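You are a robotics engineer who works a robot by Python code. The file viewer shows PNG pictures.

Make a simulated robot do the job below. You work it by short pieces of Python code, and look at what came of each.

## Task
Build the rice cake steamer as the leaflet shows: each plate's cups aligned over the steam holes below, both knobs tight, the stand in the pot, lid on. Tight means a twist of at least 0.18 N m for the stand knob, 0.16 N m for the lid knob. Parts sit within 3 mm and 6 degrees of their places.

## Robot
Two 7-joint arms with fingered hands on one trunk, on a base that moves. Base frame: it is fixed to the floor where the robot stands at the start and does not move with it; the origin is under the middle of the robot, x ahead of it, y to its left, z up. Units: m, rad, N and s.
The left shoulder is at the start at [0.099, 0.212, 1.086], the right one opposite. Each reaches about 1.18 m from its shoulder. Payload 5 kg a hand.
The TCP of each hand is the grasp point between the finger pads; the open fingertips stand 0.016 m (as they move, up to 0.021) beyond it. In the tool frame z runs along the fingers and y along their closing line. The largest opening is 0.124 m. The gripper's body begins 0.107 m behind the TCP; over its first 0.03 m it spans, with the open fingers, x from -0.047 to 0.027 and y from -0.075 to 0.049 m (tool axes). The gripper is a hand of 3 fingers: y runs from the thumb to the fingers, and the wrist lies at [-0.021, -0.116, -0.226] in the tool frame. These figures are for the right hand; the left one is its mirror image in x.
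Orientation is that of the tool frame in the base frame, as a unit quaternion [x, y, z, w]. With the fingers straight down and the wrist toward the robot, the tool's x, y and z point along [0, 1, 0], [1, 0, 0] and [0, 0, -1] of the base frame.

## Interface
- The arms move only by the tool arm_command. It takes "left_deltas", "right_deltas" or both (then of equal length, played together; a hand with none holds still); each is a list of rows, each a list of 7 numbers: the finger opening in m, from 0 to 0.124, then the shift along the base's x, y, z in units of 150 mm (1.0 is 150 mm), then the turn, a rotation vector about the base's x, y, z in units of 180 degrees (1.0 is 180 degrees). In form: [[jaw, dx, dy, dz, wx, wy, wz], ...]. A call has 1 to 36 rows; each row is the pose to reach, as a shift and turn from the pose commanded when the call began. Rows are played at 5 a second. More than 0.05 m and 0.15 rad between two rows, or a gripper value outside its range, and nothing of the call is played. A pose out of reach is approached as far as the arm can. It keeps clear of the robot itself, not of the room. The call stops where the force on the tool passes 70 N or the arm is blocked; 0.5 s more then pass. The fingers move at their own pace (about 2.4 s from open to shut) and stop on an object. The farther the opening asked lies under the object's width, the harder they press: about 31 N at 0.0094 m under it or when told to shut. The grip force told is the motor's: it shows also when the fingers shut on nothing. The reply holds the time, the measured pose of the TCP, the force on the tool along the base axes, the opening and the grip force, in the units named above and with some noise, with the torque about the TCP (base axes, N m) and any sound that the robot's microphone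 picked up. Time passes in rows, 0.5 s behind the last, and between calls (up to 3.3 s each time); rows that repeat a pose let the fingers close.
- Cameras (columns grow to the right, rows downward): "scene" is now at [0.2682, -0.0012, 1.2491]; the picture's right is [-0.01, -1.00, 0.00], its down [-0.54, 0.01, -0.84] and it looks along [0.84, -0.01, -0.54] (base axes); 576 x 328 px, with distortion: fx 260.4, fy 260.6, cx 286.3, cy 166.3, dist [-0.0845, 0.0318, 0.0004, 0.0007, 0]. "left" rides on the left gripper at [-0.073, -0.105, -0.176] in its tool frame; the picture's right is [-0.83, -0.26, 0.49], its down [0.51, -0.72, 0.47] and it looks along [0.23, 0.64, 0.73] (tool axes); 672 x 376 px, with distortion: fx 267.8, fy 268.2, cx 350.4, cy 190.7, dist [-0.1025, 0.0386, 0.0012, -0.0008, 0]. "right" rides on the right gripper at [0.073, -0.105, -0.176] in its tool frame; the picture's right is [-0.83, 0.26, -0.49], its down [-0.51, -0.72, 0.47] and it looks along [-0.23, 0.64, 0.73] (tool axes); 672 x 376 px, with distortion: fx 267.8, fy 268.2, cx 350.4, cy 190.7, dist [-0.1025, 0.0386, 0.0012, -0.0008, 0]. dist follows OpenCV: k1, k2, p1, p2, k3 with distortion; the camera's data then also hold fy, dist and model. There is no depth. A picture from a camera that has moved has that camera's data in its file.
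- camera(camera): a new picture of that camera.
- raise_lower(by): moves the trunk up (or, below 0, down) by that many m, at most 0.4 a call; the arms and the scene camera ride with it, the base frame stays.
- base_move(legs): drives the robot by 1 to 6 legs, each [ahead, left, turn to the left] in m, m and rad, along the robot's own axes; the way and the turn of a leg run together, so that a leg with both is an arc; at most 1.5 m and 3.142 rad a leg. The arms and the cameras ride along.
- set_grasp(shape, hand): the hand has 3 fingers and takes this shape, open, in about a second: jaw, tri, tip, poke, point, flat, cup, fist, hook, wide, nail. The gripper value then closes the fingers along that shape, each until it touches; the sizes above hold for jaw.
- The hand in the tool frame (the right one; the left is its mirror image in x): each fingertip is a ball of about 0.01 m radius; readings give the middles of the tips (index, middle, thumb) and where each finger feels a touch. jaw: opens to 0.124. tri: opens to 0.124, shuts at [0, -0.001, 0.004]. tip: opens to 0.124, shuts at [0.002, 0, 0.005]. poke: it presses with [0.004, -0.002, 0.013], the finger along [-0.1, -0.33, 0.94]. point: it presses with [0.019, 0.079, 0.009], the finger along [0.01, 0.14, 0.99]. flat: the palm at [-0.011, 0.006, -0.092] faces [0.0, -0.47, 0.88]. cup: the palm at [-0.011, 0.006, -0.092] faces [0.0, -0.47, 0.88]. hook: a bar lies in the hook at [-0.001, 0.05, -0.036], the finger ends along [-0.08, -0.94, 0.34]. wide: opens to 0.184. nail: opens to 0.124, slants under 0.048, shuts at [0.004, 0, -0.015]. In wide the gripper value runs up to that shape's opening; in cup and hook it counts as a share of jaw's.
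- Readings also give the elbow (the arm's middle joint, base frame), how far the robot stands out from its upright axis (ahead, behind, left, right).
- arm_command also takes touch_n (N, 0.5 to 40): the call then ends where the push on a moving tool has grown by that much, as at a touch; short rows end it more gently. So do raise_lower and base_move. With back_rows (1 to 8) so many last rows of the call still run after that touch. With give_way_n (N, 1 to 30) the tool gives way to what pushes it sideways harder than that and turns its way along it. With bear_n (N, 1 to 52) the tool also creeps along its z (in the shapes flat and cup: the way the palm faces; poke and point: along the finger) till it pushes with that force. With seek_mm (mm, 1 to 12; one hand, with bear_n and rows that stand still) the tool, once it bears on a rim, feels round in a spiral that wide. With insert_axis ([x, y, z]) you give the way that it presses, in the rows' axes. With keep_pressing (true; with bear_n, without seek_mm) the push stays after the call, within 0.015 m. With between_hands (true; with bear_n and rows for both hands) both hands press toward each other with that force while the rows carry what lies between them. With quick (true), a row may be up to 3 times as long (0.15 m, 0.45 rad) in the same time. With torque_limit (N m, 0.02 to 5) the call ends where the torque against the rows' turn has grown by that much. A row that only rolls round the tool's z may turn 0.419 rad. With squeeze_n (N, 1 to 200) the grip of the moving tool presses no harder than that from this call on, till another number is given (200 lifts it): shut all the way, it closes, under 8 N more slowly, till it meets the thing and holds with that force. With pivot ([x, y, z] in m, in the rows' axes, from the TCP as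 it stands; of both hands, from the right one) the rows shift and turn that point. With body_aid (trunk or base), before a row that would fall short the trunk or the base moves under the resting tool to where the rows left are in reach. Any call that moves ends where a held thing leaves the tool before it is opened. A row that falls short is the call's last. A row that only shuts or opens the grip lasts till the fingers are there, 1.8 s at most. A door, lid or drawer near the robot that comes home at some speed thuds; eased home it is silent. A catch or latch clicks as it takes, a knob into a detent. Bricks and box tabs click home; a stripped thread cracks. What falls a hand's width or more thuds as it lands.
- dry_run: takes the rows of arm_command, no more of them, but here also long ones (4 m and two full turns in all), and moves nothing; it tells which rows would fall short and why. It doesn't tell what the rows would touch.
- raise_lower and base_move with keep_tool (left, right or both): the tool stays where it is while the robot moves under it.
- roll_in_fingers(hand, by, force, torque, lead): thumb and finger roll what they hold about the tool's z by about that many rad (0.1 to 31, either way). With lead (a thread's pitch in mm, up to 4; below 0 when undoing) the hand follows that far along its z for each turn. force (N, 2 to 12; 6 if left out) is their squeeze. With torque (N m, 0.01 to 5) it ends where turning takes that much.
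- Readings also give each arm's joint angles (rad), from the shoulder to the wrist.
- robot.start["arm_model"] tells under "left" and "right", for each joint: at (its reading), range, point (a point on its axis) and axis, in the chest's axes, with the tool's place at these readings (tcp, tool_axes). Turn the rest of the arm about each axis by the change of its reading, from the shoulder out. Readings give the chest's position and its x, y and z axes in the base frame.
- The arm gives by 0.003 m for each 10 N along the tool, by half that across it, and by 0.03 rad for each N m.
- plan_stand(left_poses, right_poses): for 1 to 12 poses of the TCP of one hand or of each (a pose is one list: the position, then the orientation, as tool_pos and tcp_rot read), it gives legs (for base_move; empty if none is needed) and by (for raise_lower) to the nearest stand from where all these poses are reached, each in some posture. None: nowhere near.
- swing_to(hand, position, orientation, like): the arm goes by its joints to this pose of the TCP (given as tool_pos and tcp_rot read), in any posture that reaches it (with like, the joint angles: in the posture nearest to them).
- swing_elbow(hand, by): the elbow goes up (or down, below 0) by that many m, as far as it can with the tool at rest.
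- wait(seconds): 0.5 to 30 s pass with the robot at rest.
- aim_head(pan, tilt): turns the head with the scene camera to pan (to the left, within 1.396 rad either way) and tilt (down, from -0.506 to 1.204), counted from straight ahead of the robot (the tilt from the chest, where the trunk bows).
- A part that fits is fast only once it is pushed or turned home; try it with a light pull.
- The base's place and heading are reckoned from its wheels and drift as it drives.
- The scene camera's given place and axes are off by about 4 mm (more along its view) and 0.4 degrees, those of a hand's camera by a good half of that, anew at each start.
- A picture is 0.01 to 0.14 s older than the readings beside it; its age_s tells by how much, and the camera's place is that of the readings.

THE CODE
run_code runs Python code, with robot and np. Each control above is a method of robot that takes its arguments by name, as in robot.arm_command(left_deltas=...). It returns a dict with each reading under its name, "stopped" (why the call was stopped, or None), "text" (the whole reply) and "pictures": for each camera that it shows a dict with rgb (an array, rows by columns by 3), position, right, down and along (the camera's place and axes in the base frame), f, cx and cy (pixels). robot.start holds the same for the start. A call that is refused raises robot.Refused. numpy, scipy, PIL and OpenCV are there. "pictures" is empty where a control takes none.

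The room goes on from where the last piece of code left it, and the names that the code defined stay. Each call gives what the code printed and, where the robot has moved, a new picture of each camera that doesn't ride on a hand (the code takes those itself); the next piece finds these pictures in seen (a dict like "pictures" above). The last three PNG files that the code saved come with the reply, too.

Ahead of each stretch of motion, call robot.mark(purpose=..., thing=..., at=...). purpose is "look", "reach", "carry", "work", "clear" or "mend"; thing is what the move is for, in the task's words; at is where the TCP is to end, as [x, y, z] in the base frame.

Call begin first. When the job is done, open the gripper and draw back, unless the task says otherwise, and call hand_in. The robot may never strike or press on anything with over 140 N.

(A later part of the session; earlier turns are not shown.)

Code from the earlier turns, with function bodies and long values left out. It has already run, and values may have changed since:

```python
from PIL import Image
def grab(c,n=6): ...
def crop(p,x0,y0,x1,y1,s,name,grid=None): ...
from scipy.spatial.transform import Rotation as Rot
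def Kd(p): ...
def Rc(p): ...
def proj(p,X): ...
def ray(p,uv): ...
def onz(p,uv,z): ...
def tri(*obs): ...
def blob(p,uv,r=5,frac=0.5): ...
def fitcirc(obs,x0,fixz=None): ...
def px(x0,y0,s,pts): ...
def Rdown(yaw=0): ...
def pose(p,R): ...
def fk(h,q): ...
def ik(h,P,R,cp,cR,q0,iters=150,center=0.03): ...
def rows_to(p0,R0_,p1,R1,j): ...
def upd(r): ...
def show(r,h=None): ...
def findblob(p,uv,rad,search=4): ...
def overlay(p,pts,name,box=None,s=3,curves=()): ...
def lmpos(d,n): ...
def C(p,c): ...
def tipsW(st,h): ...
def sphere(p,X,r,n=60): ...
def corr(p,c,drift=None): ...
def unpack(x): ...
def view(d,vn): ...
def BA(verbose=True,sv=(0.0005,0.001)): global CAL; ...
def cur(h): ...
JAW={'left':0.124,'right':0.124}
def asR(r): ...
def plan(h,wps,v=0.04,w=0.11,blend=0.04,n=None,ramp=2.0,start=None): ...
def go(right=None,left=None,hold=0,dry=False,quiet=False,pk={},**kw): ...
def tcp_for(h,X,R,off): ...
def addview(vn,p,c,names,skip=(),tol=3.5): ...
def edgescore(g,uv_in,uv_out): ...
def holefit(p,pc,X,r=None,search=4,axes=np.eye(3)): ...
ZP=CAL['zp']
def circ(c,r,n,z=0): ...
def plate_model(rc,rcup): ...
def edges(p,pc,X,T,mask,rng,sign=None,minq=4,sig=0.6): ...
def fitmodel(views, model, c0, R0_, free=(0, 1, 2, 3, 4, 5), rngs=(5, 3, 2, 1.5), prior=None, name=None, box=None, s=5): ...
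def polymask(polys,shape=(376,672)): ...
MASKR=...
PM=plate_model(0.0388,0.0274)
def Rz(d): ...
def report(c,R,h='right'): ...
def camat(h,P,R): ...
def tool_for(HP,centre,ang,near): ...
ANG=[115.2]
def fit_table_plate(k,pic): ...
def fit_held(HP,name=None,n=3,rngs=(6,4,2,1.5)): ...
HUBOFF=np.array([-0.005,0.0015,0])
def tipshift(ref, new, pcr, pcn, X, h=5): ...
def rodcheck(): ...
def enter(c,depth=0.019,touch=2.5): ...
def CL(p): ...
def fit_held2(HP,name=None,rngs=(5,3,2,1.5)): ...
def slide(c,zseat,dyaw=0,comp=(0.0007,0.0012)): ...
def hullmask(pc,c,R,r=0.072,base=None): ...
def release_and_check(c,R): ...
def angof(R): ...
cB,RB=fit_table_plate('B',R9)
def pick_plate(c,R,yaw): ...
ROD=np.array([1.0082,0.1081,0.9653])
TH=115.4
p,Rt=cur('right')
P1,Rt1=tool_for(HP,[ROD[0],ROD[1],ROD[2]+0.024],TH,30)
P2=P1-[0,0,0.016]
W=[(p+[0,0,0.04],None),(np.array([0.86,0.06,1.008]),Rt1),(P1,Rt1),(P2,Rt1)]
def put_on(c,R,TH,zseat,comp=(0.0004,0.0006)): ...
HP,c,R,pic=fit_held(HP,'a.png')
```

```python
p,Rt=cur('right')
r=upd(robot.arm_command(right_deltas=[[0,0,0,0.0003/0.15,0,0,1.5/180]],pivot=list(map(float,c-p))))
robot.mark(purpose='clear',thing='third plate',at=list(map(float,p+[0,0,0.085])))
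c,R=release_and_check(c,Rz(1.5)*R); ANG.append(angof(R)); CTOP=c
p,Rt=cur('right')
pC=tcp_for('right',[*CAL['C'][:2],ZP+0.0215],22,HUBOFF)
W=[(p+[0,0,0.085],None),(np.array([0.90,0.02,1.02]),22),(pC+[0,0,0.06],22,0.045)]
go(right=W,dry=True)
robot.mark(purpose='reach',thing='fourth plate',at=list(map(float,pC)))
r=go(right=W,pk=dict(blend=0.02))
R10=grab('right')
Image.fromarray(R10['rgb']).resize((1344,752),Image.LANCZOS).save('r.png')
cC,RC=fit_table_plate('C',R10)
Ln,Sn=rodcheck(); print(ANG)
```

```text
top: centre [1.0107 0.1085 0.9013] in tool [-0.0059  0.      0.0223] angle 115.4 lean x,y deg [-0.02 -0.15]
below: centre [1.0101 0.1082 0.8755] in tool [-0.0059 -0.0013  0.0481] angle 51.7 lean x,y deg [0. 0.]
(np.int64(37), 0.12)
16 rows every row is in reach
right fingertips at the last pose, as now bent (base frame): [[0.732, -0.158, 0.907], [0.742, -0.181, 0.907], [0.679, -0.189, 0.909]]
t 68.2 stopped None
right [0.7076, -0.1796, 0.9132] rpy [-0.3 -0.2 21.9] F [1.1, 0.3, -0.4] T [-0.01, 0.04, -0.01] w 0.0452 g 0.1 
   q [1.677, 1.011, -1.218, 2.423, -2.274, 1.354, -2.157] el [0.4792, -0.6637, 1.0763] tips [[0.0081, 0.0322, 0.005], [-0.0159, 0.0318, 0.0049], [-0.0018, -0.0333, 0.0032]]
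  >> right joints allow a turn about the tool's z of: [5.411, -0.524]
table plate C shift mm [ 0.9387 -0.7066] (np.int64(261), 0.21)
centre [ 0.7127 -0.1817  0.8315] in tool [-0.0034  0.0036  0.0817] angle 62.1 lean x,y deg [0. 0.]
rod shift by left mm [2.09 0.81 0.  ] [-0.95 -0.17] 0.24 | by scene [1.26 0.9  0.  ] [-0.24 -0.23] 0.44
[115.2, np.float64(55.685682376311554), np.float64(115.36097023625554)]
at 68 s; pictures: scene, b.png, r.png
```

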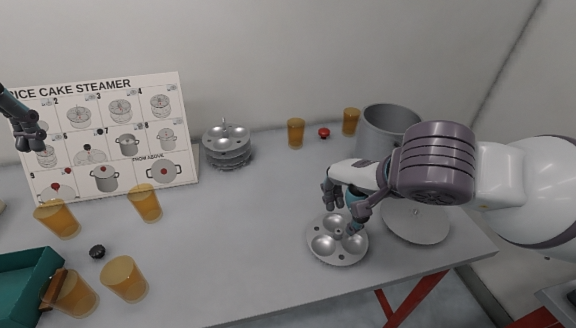

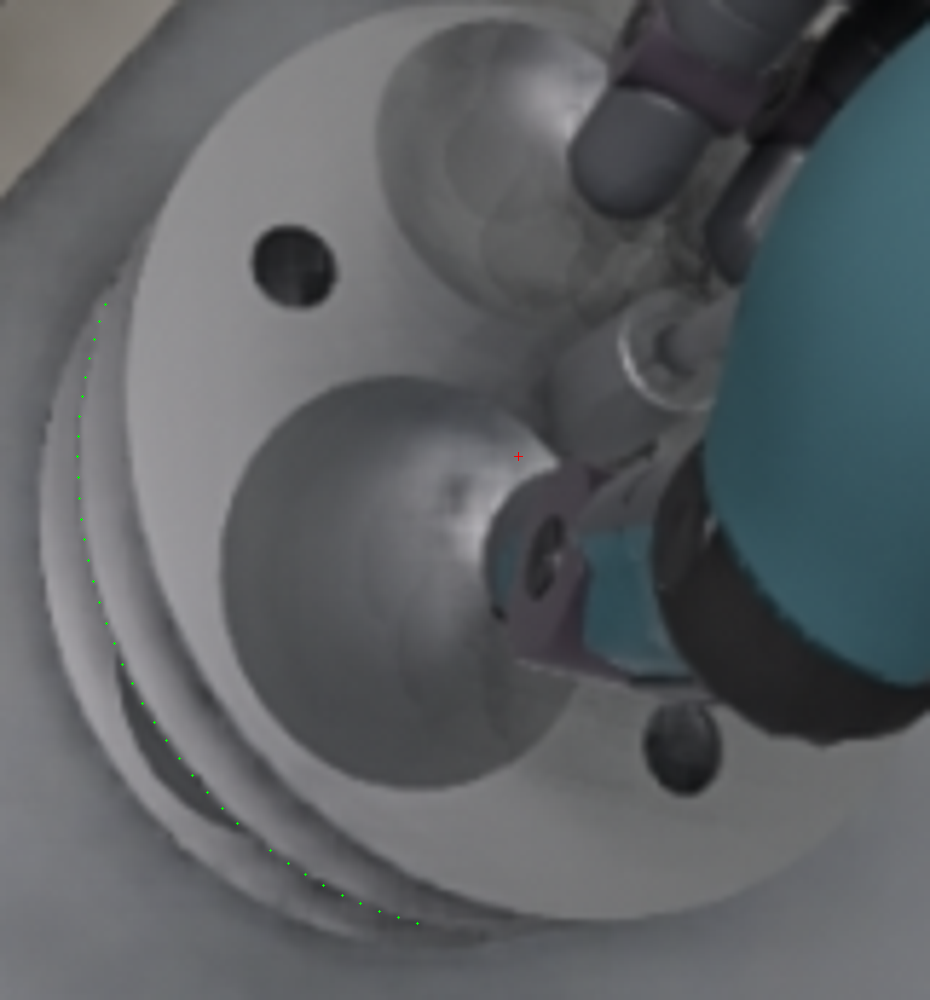

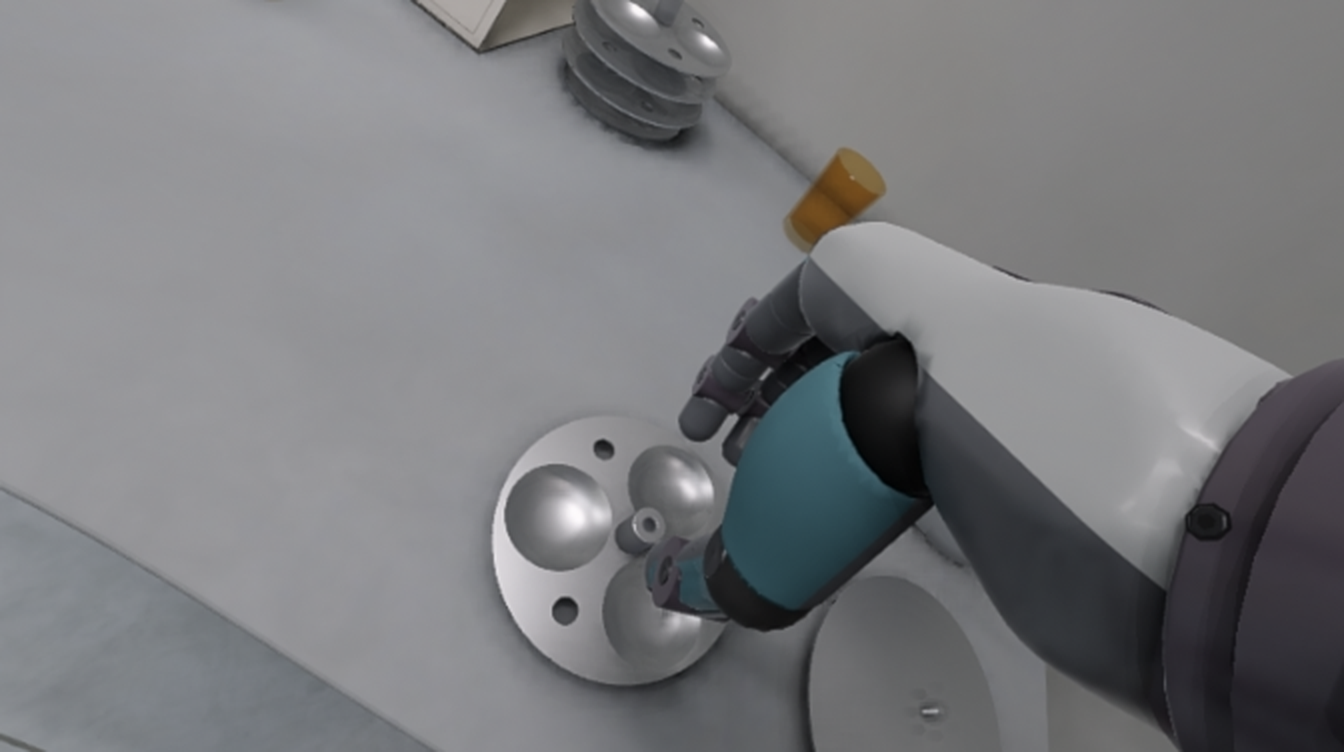

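```python
ROD=np.array([1.0102,0.1084,0.9653])
ZS=[0.8494,0.8753,0.9012,0.9271]
def stack_overlay(pic,pc,xy,angs,zs,name,box,s):
    cv=[];m=np.zeros(pic['rgb'].shape[:2],np.uint8)
    for a,z in list(zip(angs,zs))[::-1]:
        c=np.array([*xy,z]); uv=proj(pc,c+Rz(a).apply(PM[0][PM[2]>0])); ok=(uv[:,0]>0)&(uv[:,1]>0)&(uv[:,0]<m.shape[1]-1)&(uv[:,1]<m.shape[0]-1); uv=uv[ok]
        cv.append(uv[m[np.round(uv[:,1]).astype(int),np.round(uv[:,0]).astype(int)]==0][::2]); m|=polymask([proj(pc,c+circ((0,0),0.0702,90)[0])],m.shape)
    return overlay(pic,[],name,box,s,cv)
stack_overlay(R10,C(R10,'R'),ROD[:2],ANG,ZS,'a.png',(272,0,372,80),12)
stack_overlay(Ln,CL(Ln),ROD[:2],ANG,ZS,'b.png',(415,45,500,130),12)
HP=pick_plate(cC,RC,22)
TH=55.5
p,Rt=cur('right')
P1,Rt1=tool_for(HP,[ROD[0],ROD[1],ROD[2]+0.024],TH,30); P2=P1-[0,0,0.016]
print((Rt1*Rdown(0).inv()).as_euler('xyz',degrees=True))
W=[(p+[0,0,0.04],None),(np.array([0.90,-0.01,1.008]),Rt1),(P1,Rt1),(P2,Rt1)]
go(right=W,dry=True,pk=dict(v=0.033,blend=0.01))
```

```text
t 72.2 stopped None
right [0.7105, -0.175, 0.8532] rpy [-0.2 -0.1 21.9] F [-0.7, -0.3, -0.6] T [0.01, -0.03, -0.01] w 0.0068 g 8.4 
   q [1.58, 0.993, -1.272, 2.386, -2.414, 1.293, -2.149] el [0.4696, -0.6586, 1.0471] tips [[0.0081, 0.0014, 0.0034], [-0.0154, 0.0115, 0.0048], [0.0022, -0.0131, 0.0016]]
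  >> left_mean force: [-0.05, 0.09, 0.09]
  >> right_mean force: [0.08, -0.11, 0.0]
  >> right_touch: [[0.0004, -0.0011, 0.0028], [-0.0132, 0.0054, 0.0056], [-0.0013, -0.0083, 0.0015]]
  >> right joints allow a turn about the tool's z of: [5.411, -0.524]
centre [ 0.7125 -0.1837  0.8317] in tool [-0.0087 -0.0015  0.0215] angle 52.2 lean x,y deg [ 0.24 -0.08]
   fit (np.int64(204), 0.1) from rod mm [-297.7 -292.1 -133.6]
[-0.3547 -0.3229 25.1242]
18 rows every row is in reach
right fingertips at the last pose, as now bent (base frame): [[1.005, 0.124, 0.991], [1.024, 0.108, 0.989], [0.994, 0.113, 0.992]]
at 72 s; pictures: scene, a.png, b.png
```

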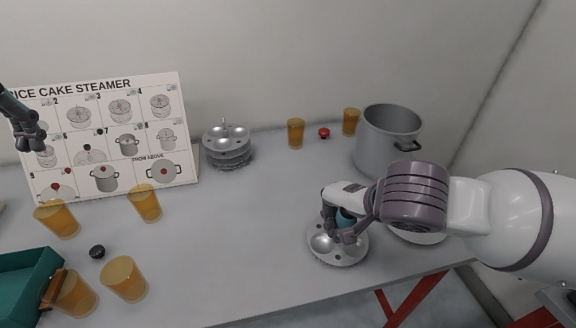

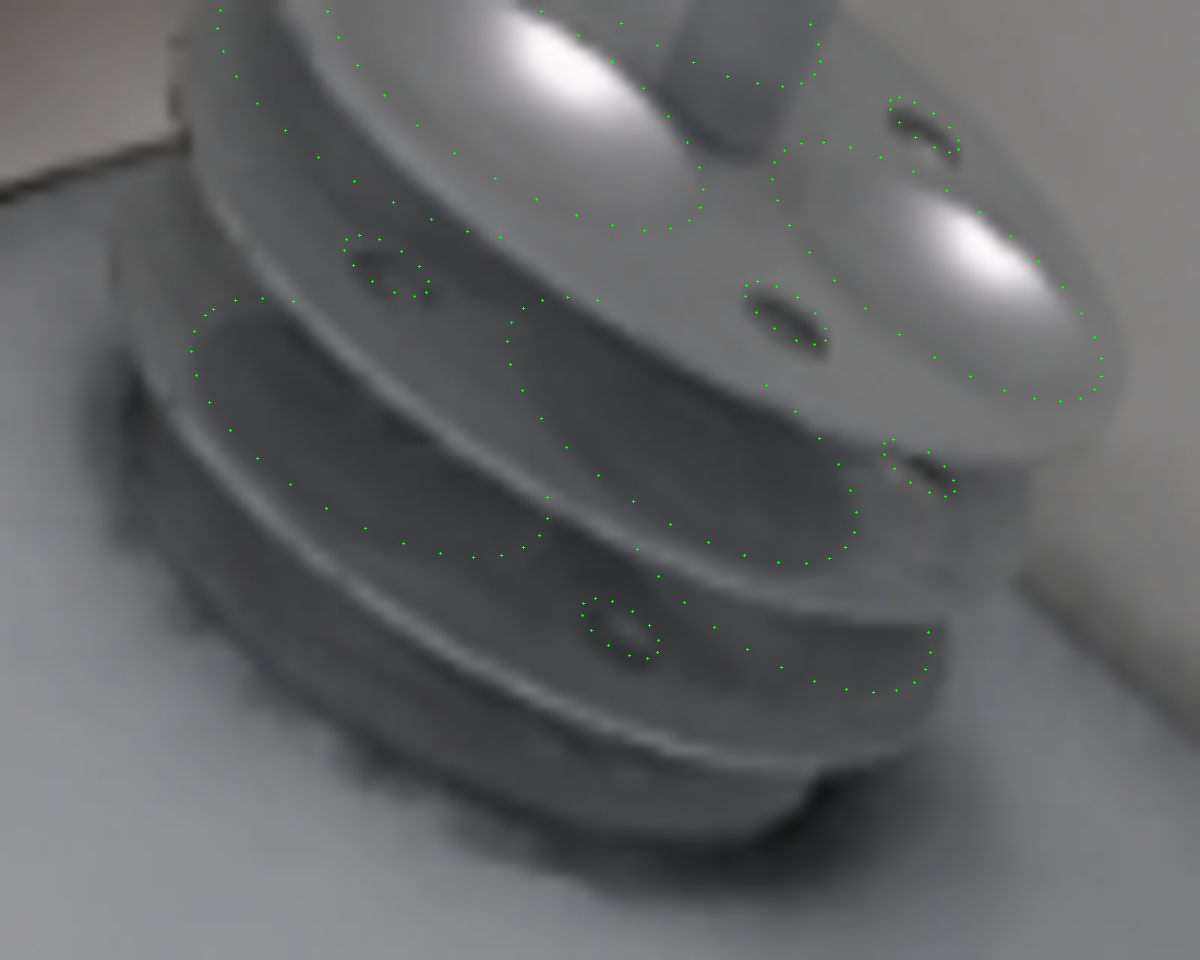

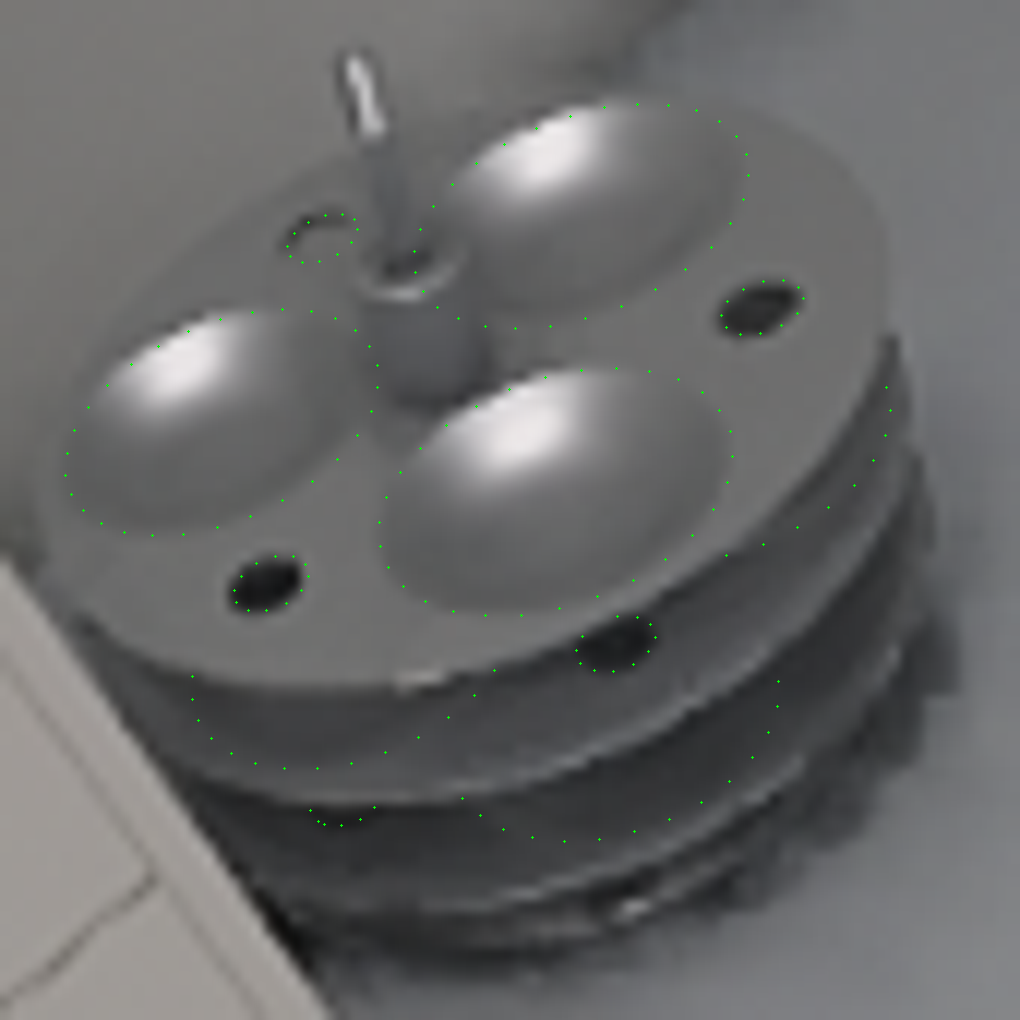

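```python
robot.mark(purpose='carry',thing='fourth plate',at=[1.007,0.116,0.949])
r=go(right=W,pk=dict(v=0.033,blend=0.01))
HP,c,R,pic=fit_held(HP,'a.png',n=5,rngs=(8,6,4,2,1.5))
```

```text
t 76.5 stopped stopped in row 18 (right hand): the held thing left the tool; the commanded pose is now the measured one
right [1.0056, 0.1171, 0.9933] rpy [-0.1  0.2 25.5] F [-1.6, -0.2, 0.4] T [0.01, 0.01, 0.0] w 0.0011 g 12.1 
   q [1.962, 0.175, -1.267, 1.353, -2.185, 1.3, -2.456] el [0.6945, -0.3265, 1.1263] tips [[0.0082, 0.0014, 0.0029], [-0.0143, 0.0048, 0.0035], [0.0, -0.008, 0.0012]]
  >> right joints allow a turn about the tool's z of: [1.92, -0.349]
  >> stopped in row 18 (right hand): the held thing left the tool; the commanded pose is now the measured one
centre [0.9928 0.1111 1.0123] in tool [ 0.     -0.0142 -0.019 ] angle 44.2 lean x,y deg [ 5.64 31.51]
   fit (np.int64(51), 0.25) from rod mm [-17.4   2.7  47. ]
at 77 s; pictures: scene, a.png
```

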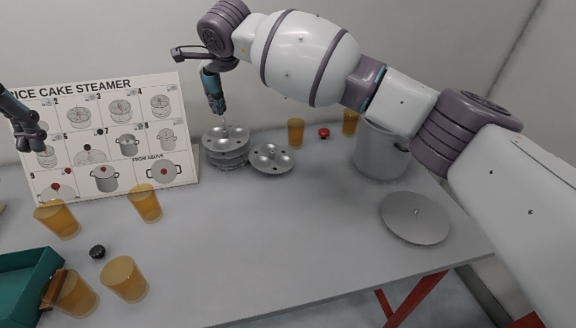

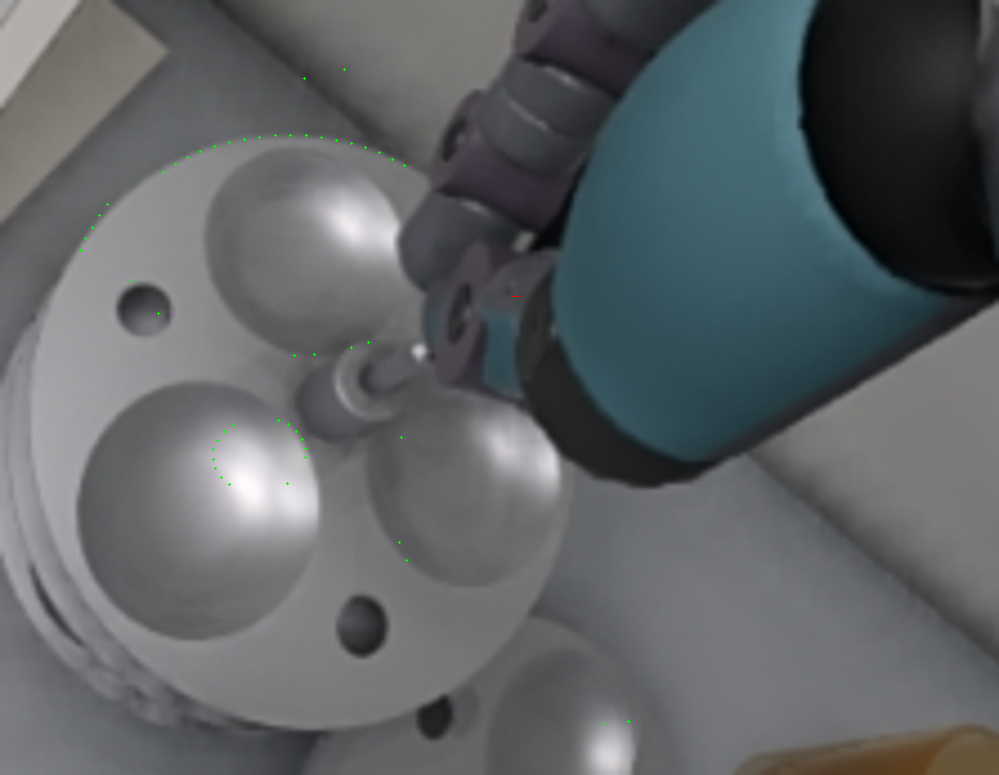

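```python
R11=grab('right'); L11=grab('left'); S11=grab('scene',8)
Image.fromarray(R11['rgb']).resize((1344,752),Image.LANCZOS).save('r.png')
crop(S11,190,105,340,190,10,'a.png',10)
crop(L11,410,0,570,135,8,'b.png',10)
```

```text
at 77 s; pictures: r.png, a.png, b.png
```

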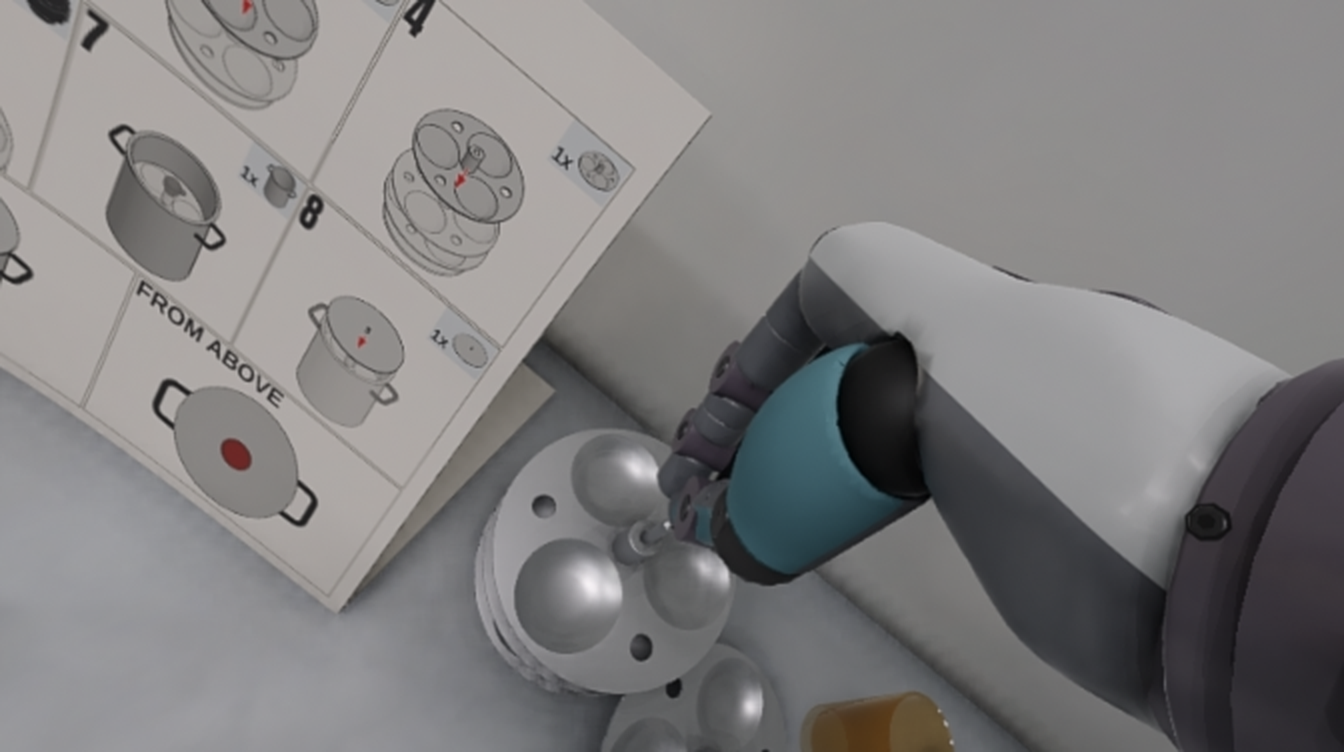

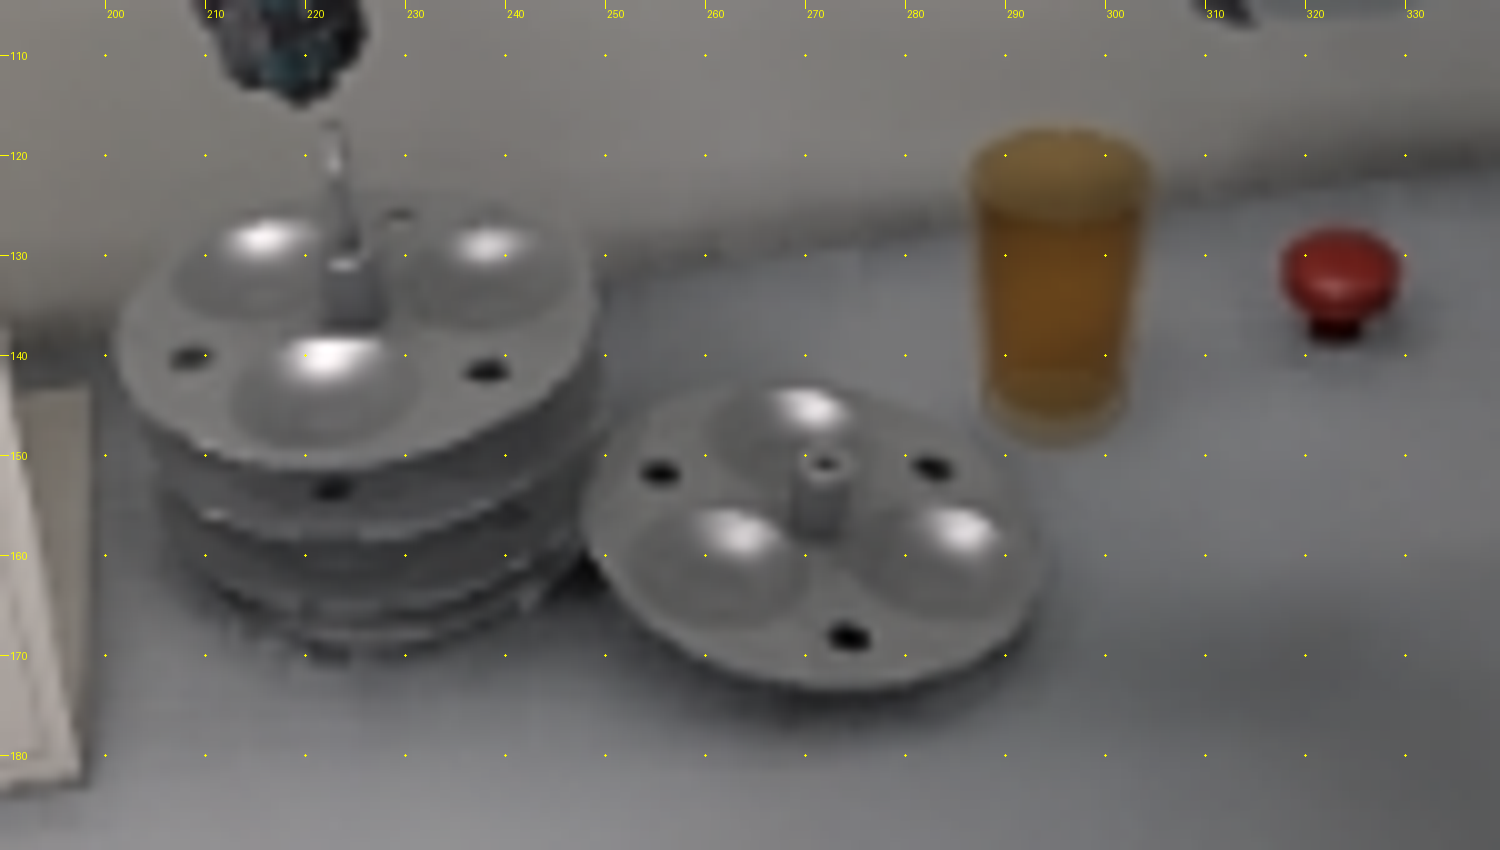

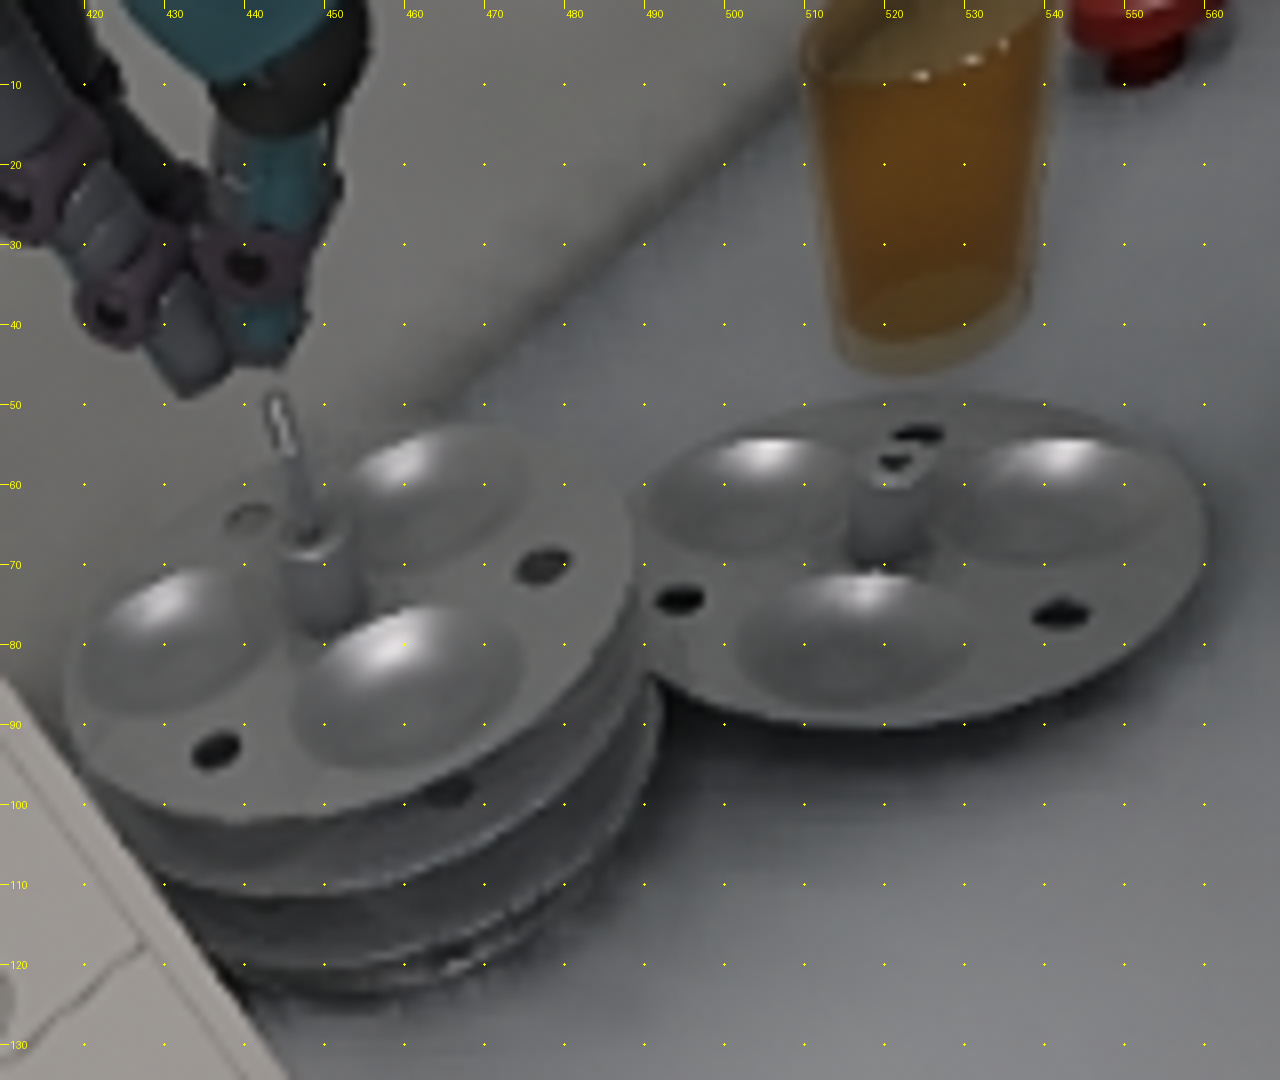

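```python
pcS=C(S11,'S'); pcL=CL(L11); pcR=C(R11,'R')
pts=[]
for s,l in [((825,464),(893,462)),((660,473),(680,600)),((932,468),(918,434)),((849,637),(1061,614))]:
    X,res=tri((pcS,px(190,105,10,[s])[0]),(pcL,px(410,0,8,[l])[0])); print(X,res); pts.append(X)
pts=np.array(pts); c=pts[1:].mean(0); n=np.cross(pts[2]-pts[1],pts[3]-pts[1]); n*=np.sign(n[2])/np.linalg.norm(n); xa=(pts[1]-c)/np.linalg.norm(pts[1]-c)
R=Rot.from_matrix(np.c_[xa,np.cross(n,xa),n]); report(c,R)
c3,R3_,q=fitmodel([(R11,pcR,MASKR),(L11,pcL,None)],PM,[*ROD[:2],ZS[2]],Rz(115.4),rngs=(4,3,2,1.5)); print('plate 3',end=' '); report(c3,R3_)
cF,RF,q=fitmodel([(R11,pcR,hullmask(pcR,c3,R3_,base=MASKR)),(L11,pcL,hullmask(pcL,c3,R3_)),(S11,pcS,None)],PM,c,R,rngs=(3,2,1.5)); report(cF,RF); print(q)
rim=cF+RF.apply(circ((0,0),0.0702,72)[0]); i=np.linalg.norm(rim[:,:2]-c3[:2],axis=1).argmin(); print('nearest rim point',rim[i],np.linalg.norm(rim[i,:2]-c3[:2]),'z range',rim[:,2].min(),rim[:,2].max())
stack_overlay(L11,pcL,c3[:2],ANG,ZS,'b.png',(415,45,500,130),12)
Ln,Sn=rodcheck()
```

```text
[ 0.9871 -0.0267  0.8634] [array([ 0. , -0.2]), array([0.1, 0.3])]
[1.0013 0.0244 0.8486] [array([ 0. , -0.1]), array([0. , 0.1])]
[ 1.0211 -0.0581  0.835 ] [array([ 0. , -0.1]), array([0. , 0.2])]
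[ 0.9383 -0.0344  0.838 ] [array([ 0. , -0.1]), array([0. , 0.1])]
centre [ 0.9869 -0.0227  0.8406] in tool [-0.1178 -0.0765  0.1533] angle 73.0 lean x,y deg [-0.73 -9.49]
plate 3 centre [1.0098 0.1079 0.901 ] in tool [-0.0099  0.0002  0.0923] angle 115.8 lean x,y deg [-0.59  0.05]
centre [ 0.9876 -0.0234  0.8395] in tool [-0.1188 -0.0762  0.1543] angle 72.9 lean x,y deg [-1.05 -9.42]
(np.int64(662), 0.21)
nearest rim point [1.002  0.0443 0.8511] 0.0640846964876079 z range 0.8279166411683552 0.851145561245521
rod shift by left mm [0.41 1.81 0.  ] [-0.97  0.48] 1.1 | by scene [-7.61 -0.78  0.  ] [-0.21  1.43] 0.79
at 77 s; pictures: b.png
```

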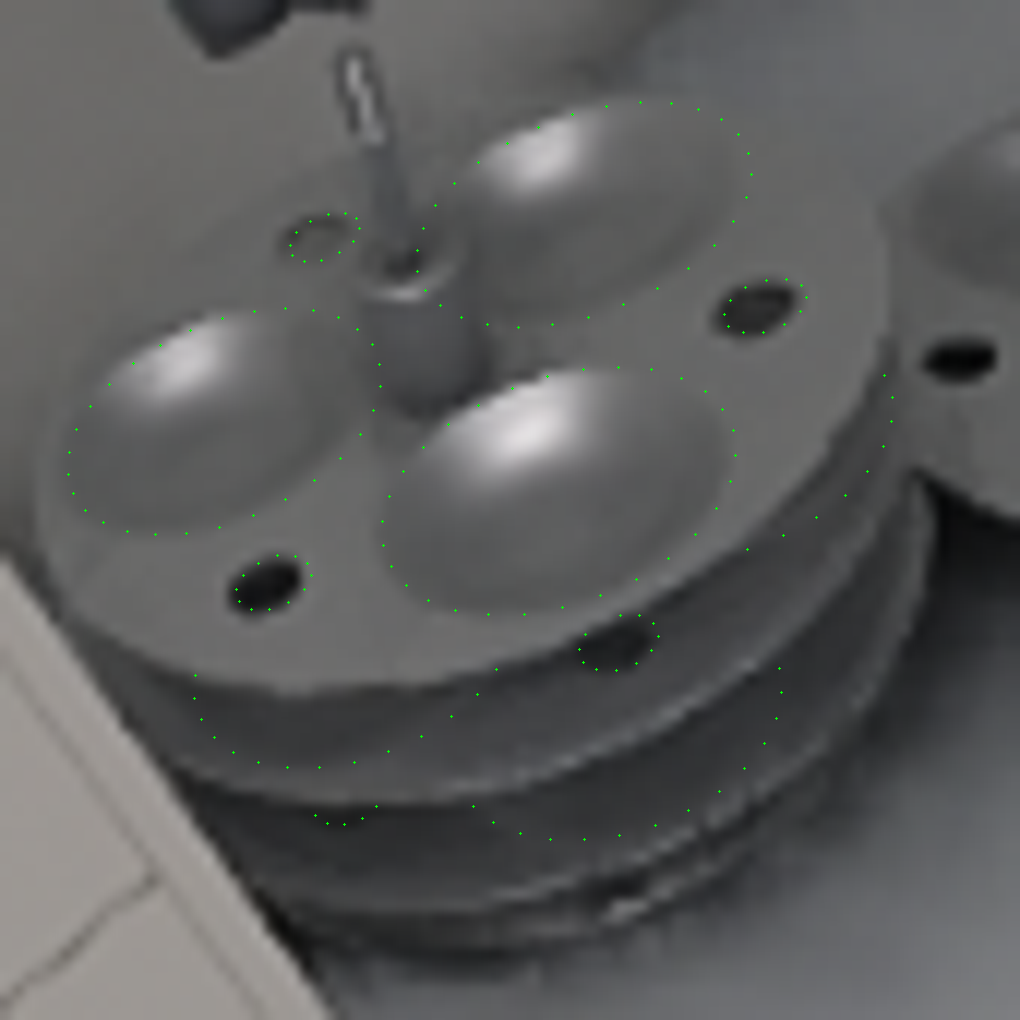

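```python
nF=RF.apply([0,0,1]); ax=np.cross([0,0,1],nF); Tl=Rot.from_rotvec(ax/np.linalg.norm(ax)*np.arccos(nF[2]))
Rg=Tl*Rdown(28); HUBOFF=np.array([-0.0025,0.002,0])
Pg=cF+0.0215*nF-Rg.apply(HUBOFF)
p,Rt=cur('right'); JAW['right']=0.002
W=[(p+[0,-0.01,0.012],None,0.01),(Pg+0.125*nF,Rg,0.04),(Pg+0.05*nF,Rg,0.04)]
go(right=W,dry=True,pk=dict(v=0.03,blend=0.02))
robot.mark(purpose='mend',thing='fourth plate, fallen beside the stand',at=list(map(float,Pg)))
r=go(right=W,pk=dict(v=0.03,blend=0.02))
R12=grab('right'); pcR=C(R12,'R')
cF,RF,q=fitmodel([(R12,pcR,hullmask(pcR,c3,R3_,base=hullmask(pcR,c3-[0,0,0.026],R3_,base=MASKR)))],PM,cF,RF,rngs=(4,3,2,1.5),name='a.png'); report(cF,RF); print(q)
Image.fromarray(R12['rgb']).resize((1344,752),Image.LANCZOS).save('r.png')
```

```text
11 rows every row is in reach
right fingertips at the last pose, as now bent (base frame): [[0.981, -0.027, 0.908], [0.995, -0.045, 0.906], [0.977, -0.039, 0.908]]
t 79.8 stopped None
right [0.9869, -0.0354, 0.9089] rpy [ 7.7 -5.3 27.7] F [0.3, -1.1, 0.2] T [0.01, 0.0, 0.01] w 0.0412 g 0.1 
   q [1.744, 0.532, -1.19, 1.623, -2.152, 1.063, -2.546] el [0.6199, -0.4894, 1.0462] tips [[0.0076, 0.03, 0.0052], [-0.0157, 0.0298, 0.0056], [-0.0016, -0.0312, 0.003]]
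  >> right joints allow a turn about the tool's z of: [5.76, -0.349]
centre [ 0.9889 -0.0242  0.8387] in tool [-0.0006  0.0005  0.0711] angle 73.3 lean x,y deg [-0.62 -9.79]
(np.int64(266), 0.13)
at 80 s; pictures: scene, a.png, r.png
```

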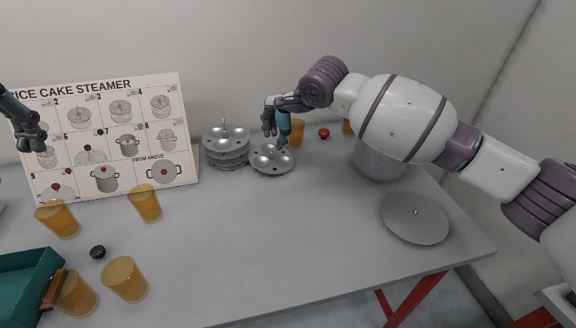

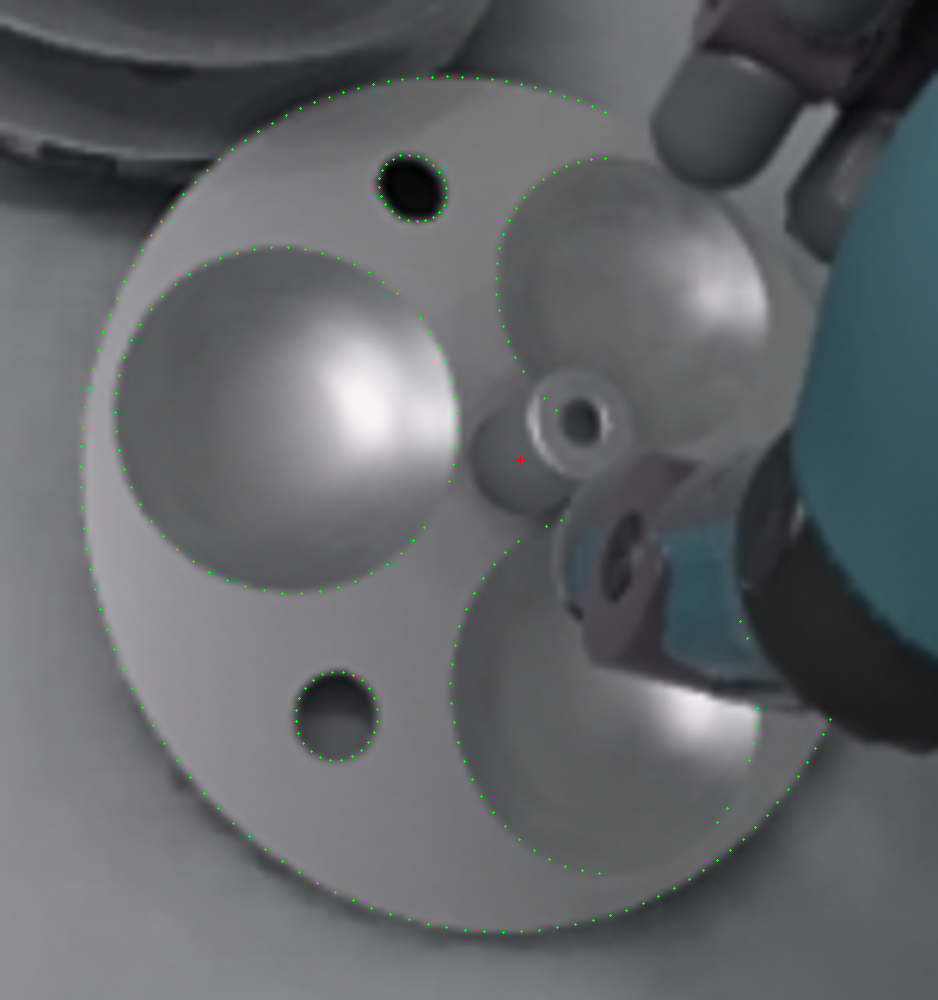

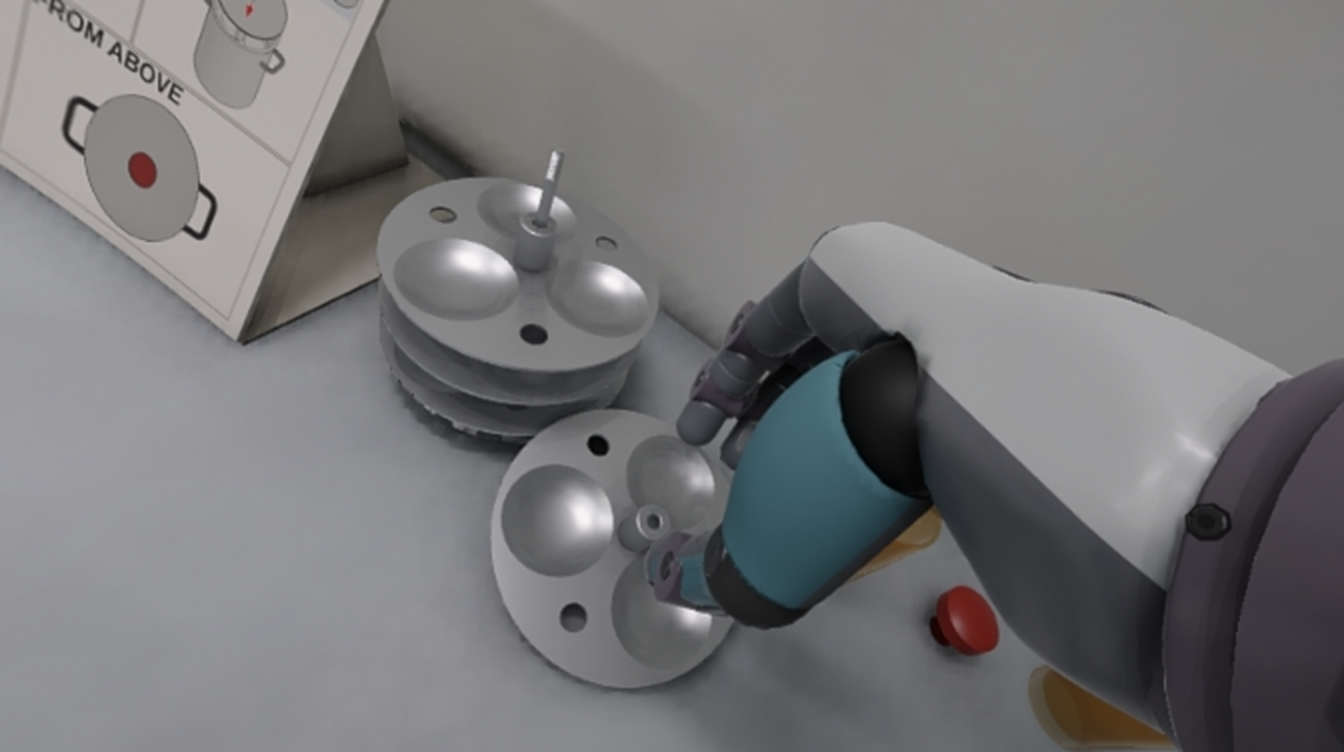

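```python
nF=RF.apply([0,0,1]); Pg=cF+0.0205*nF-Rg.apply(HUBOFF)
r=go(right=[(Pg,Rg,0.034)],pk=dict(v=0.02))
p,Rt=cur('right'); print('hub in tool',Rt.inv().apply(cF-p))
r=upd(robot.arm_command(right_deltas=[[0.003,0,0,0,0,0,0]]*4,squeeze_n=16)); JAW['right']=0.003; show(r,'right')
p,Rt=cur('right'); HP,c,R,pic=fit_held((Rt.inv().apply(cF-p),Rt.inv()*RF),'a.png',rngs=(8,6,4,2,1.5))
```

```text
t 81.4 stopped None
right [0.9824, -0.0264, 0.8609] rpy [ 7.7 -5.3 27.7] F [-0.1, -0.3, -0.3] T [-0.02, -0.03, -0.01] w 0.0348 g 0.0 
   q [1.691, 0.518, -1.218, 1.604, -2.21, 1.009, -2.532] el [0.619, -0.4828, 1.0215] tips [[0.008, 0.0262, 0.0047], [-0.0162, 0.0267, 0.0045], [0.0002, -0.0291, 0.0026]]
  >> right joints allow a turn about the tool's z of: [5.76, -0.349]
hub in tool [-0.0041  0.0047  0.0224]
t 83.4 stopped None
right [0.9824, -0.0263, 0.8606] rpy [ 7.7 -5.3 27.7] F [-0.6, -0.1, -0.7] T [0.02, 0.0, 0.03] w 0.0074 g 11.3 
   q [1.691, 0.518, -1.218, 1.604, -2.21, 1.007, -2.532] el [0.619, -0.4828, 1.0215] tips [[0.0083, 0.008, 0.003], [-0.0156, 0.0145, 0.0049], [0.0013, -0.0124, 0.0024]]
  >> left_mean force: [-0.17, -0.02, -0.02]
  >> right_mean force: [-0.05, -0.11, 0.01]
  >> right_touch: [[0.002, 0.0062, 0.0045], [-0.0111, 0.009, 0.0049], [-0.0027, -0.0059, 0.0028]]
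  >> right joints allow a turn about the tool's z of: [5.76, -0.349]
centre [ 0.9863 -0.026   0.8392] in tool [-0.0045  0.0016  0.0212] angle 73.4 lean x,y deg [  2.82 -10.14]
   fit (np.int64(216), 0.15) from rod mm [ -23.9 -134.4 -126.1]
at 83 s; pictures: scene, a.png
```

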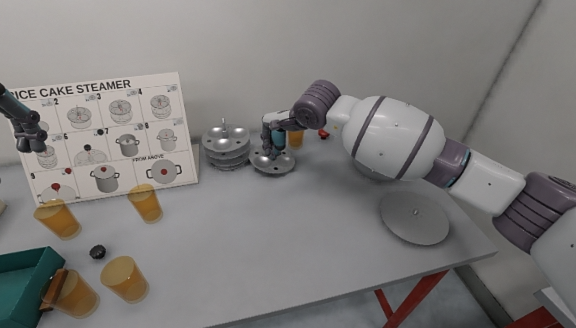

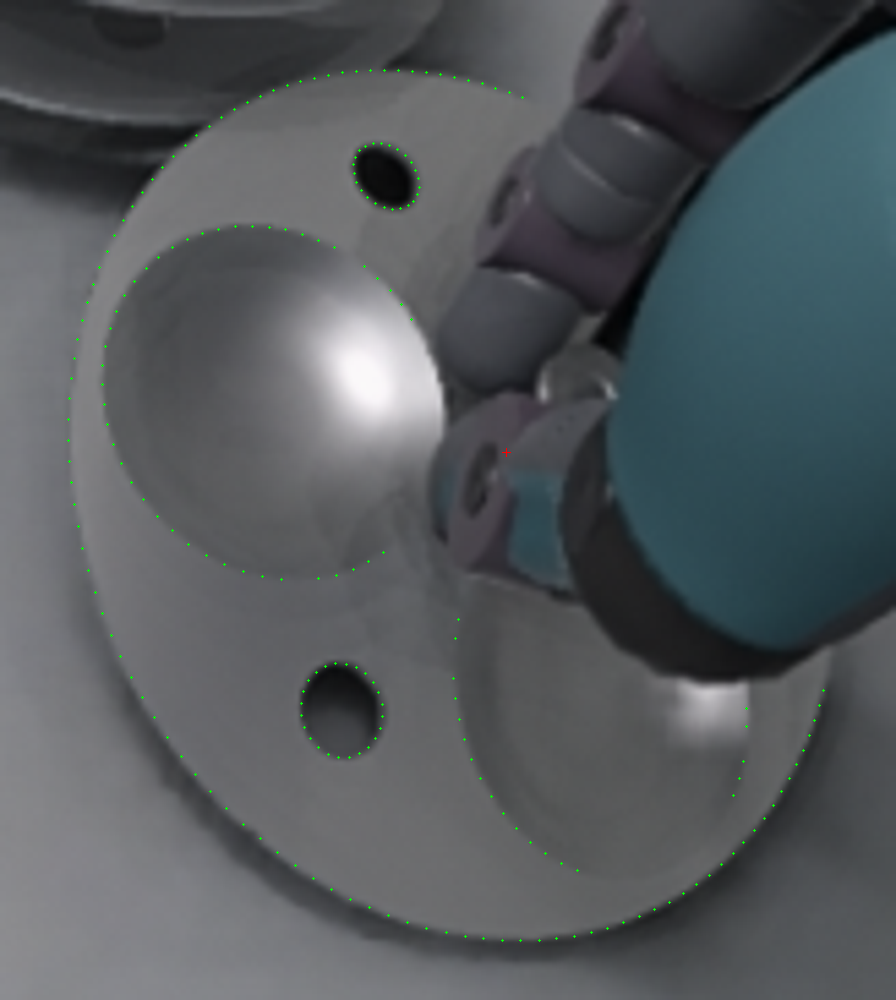

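```python
p,Rt=cur('right'); TH=55.7
Pl,Rl=tool_for(HP,[0.958,-0.043,0.862],66,20)
print((Rl*Rdown(0).inv()).as_euler('xyz',degrees=True))
W=[(p+[-0.001,-0.001,0.005],None),(p+[-0.024,-0.016,0.008],None),(Pl,Rl)]
r=go(right=W,pk=dict(v=0.012,w=0.08,blend=0.003,ramp=1))
HP,c,R,pic=fit_held(HP,'a.png',rngs=(8,6,4,2,1.5))
```

```text
[-2.6234 -2.9613 20.5647]
t 85.5 stopped None
right [0.9529, -0.038, 0.8828] rpy [-2.5 -3.3 20.5] F [-0.8, -0.4, -0.6] T [-0.03, 0.02, 0.0] w 0.0054 g 9.3 
   q [1.751, 0.511, -1.272, 1.74, -2.396, 1.265, -2.323] el [0.6271, -0.4783, 1.0447] tips [[0.0078, 0.0071, 0.0039], [-0.0167, 0.0138, 0.0065], [0.0013, -0.0124, 0.0024]]
  >> right_touch: [[0.0009, 0.0057, 0.0033], [-0.0099, 0.0088, 0.0049], [-0.0036, -0.0063, 0.0038]]
  >> right joints allow a turn about the tool's z of: [5.411, -0.524]
centre [ 0.9571 -0.0438  0.8626] in tool [-0.006   0.0008  0.0206] angle 66.3 lean x,y deg [-0.69 -0.03]
   fit (np.int64(194), 0.13) from rod mm [ -53.1 -152.2 -102.7]
at 86 s; pictures: scene, a.png
```

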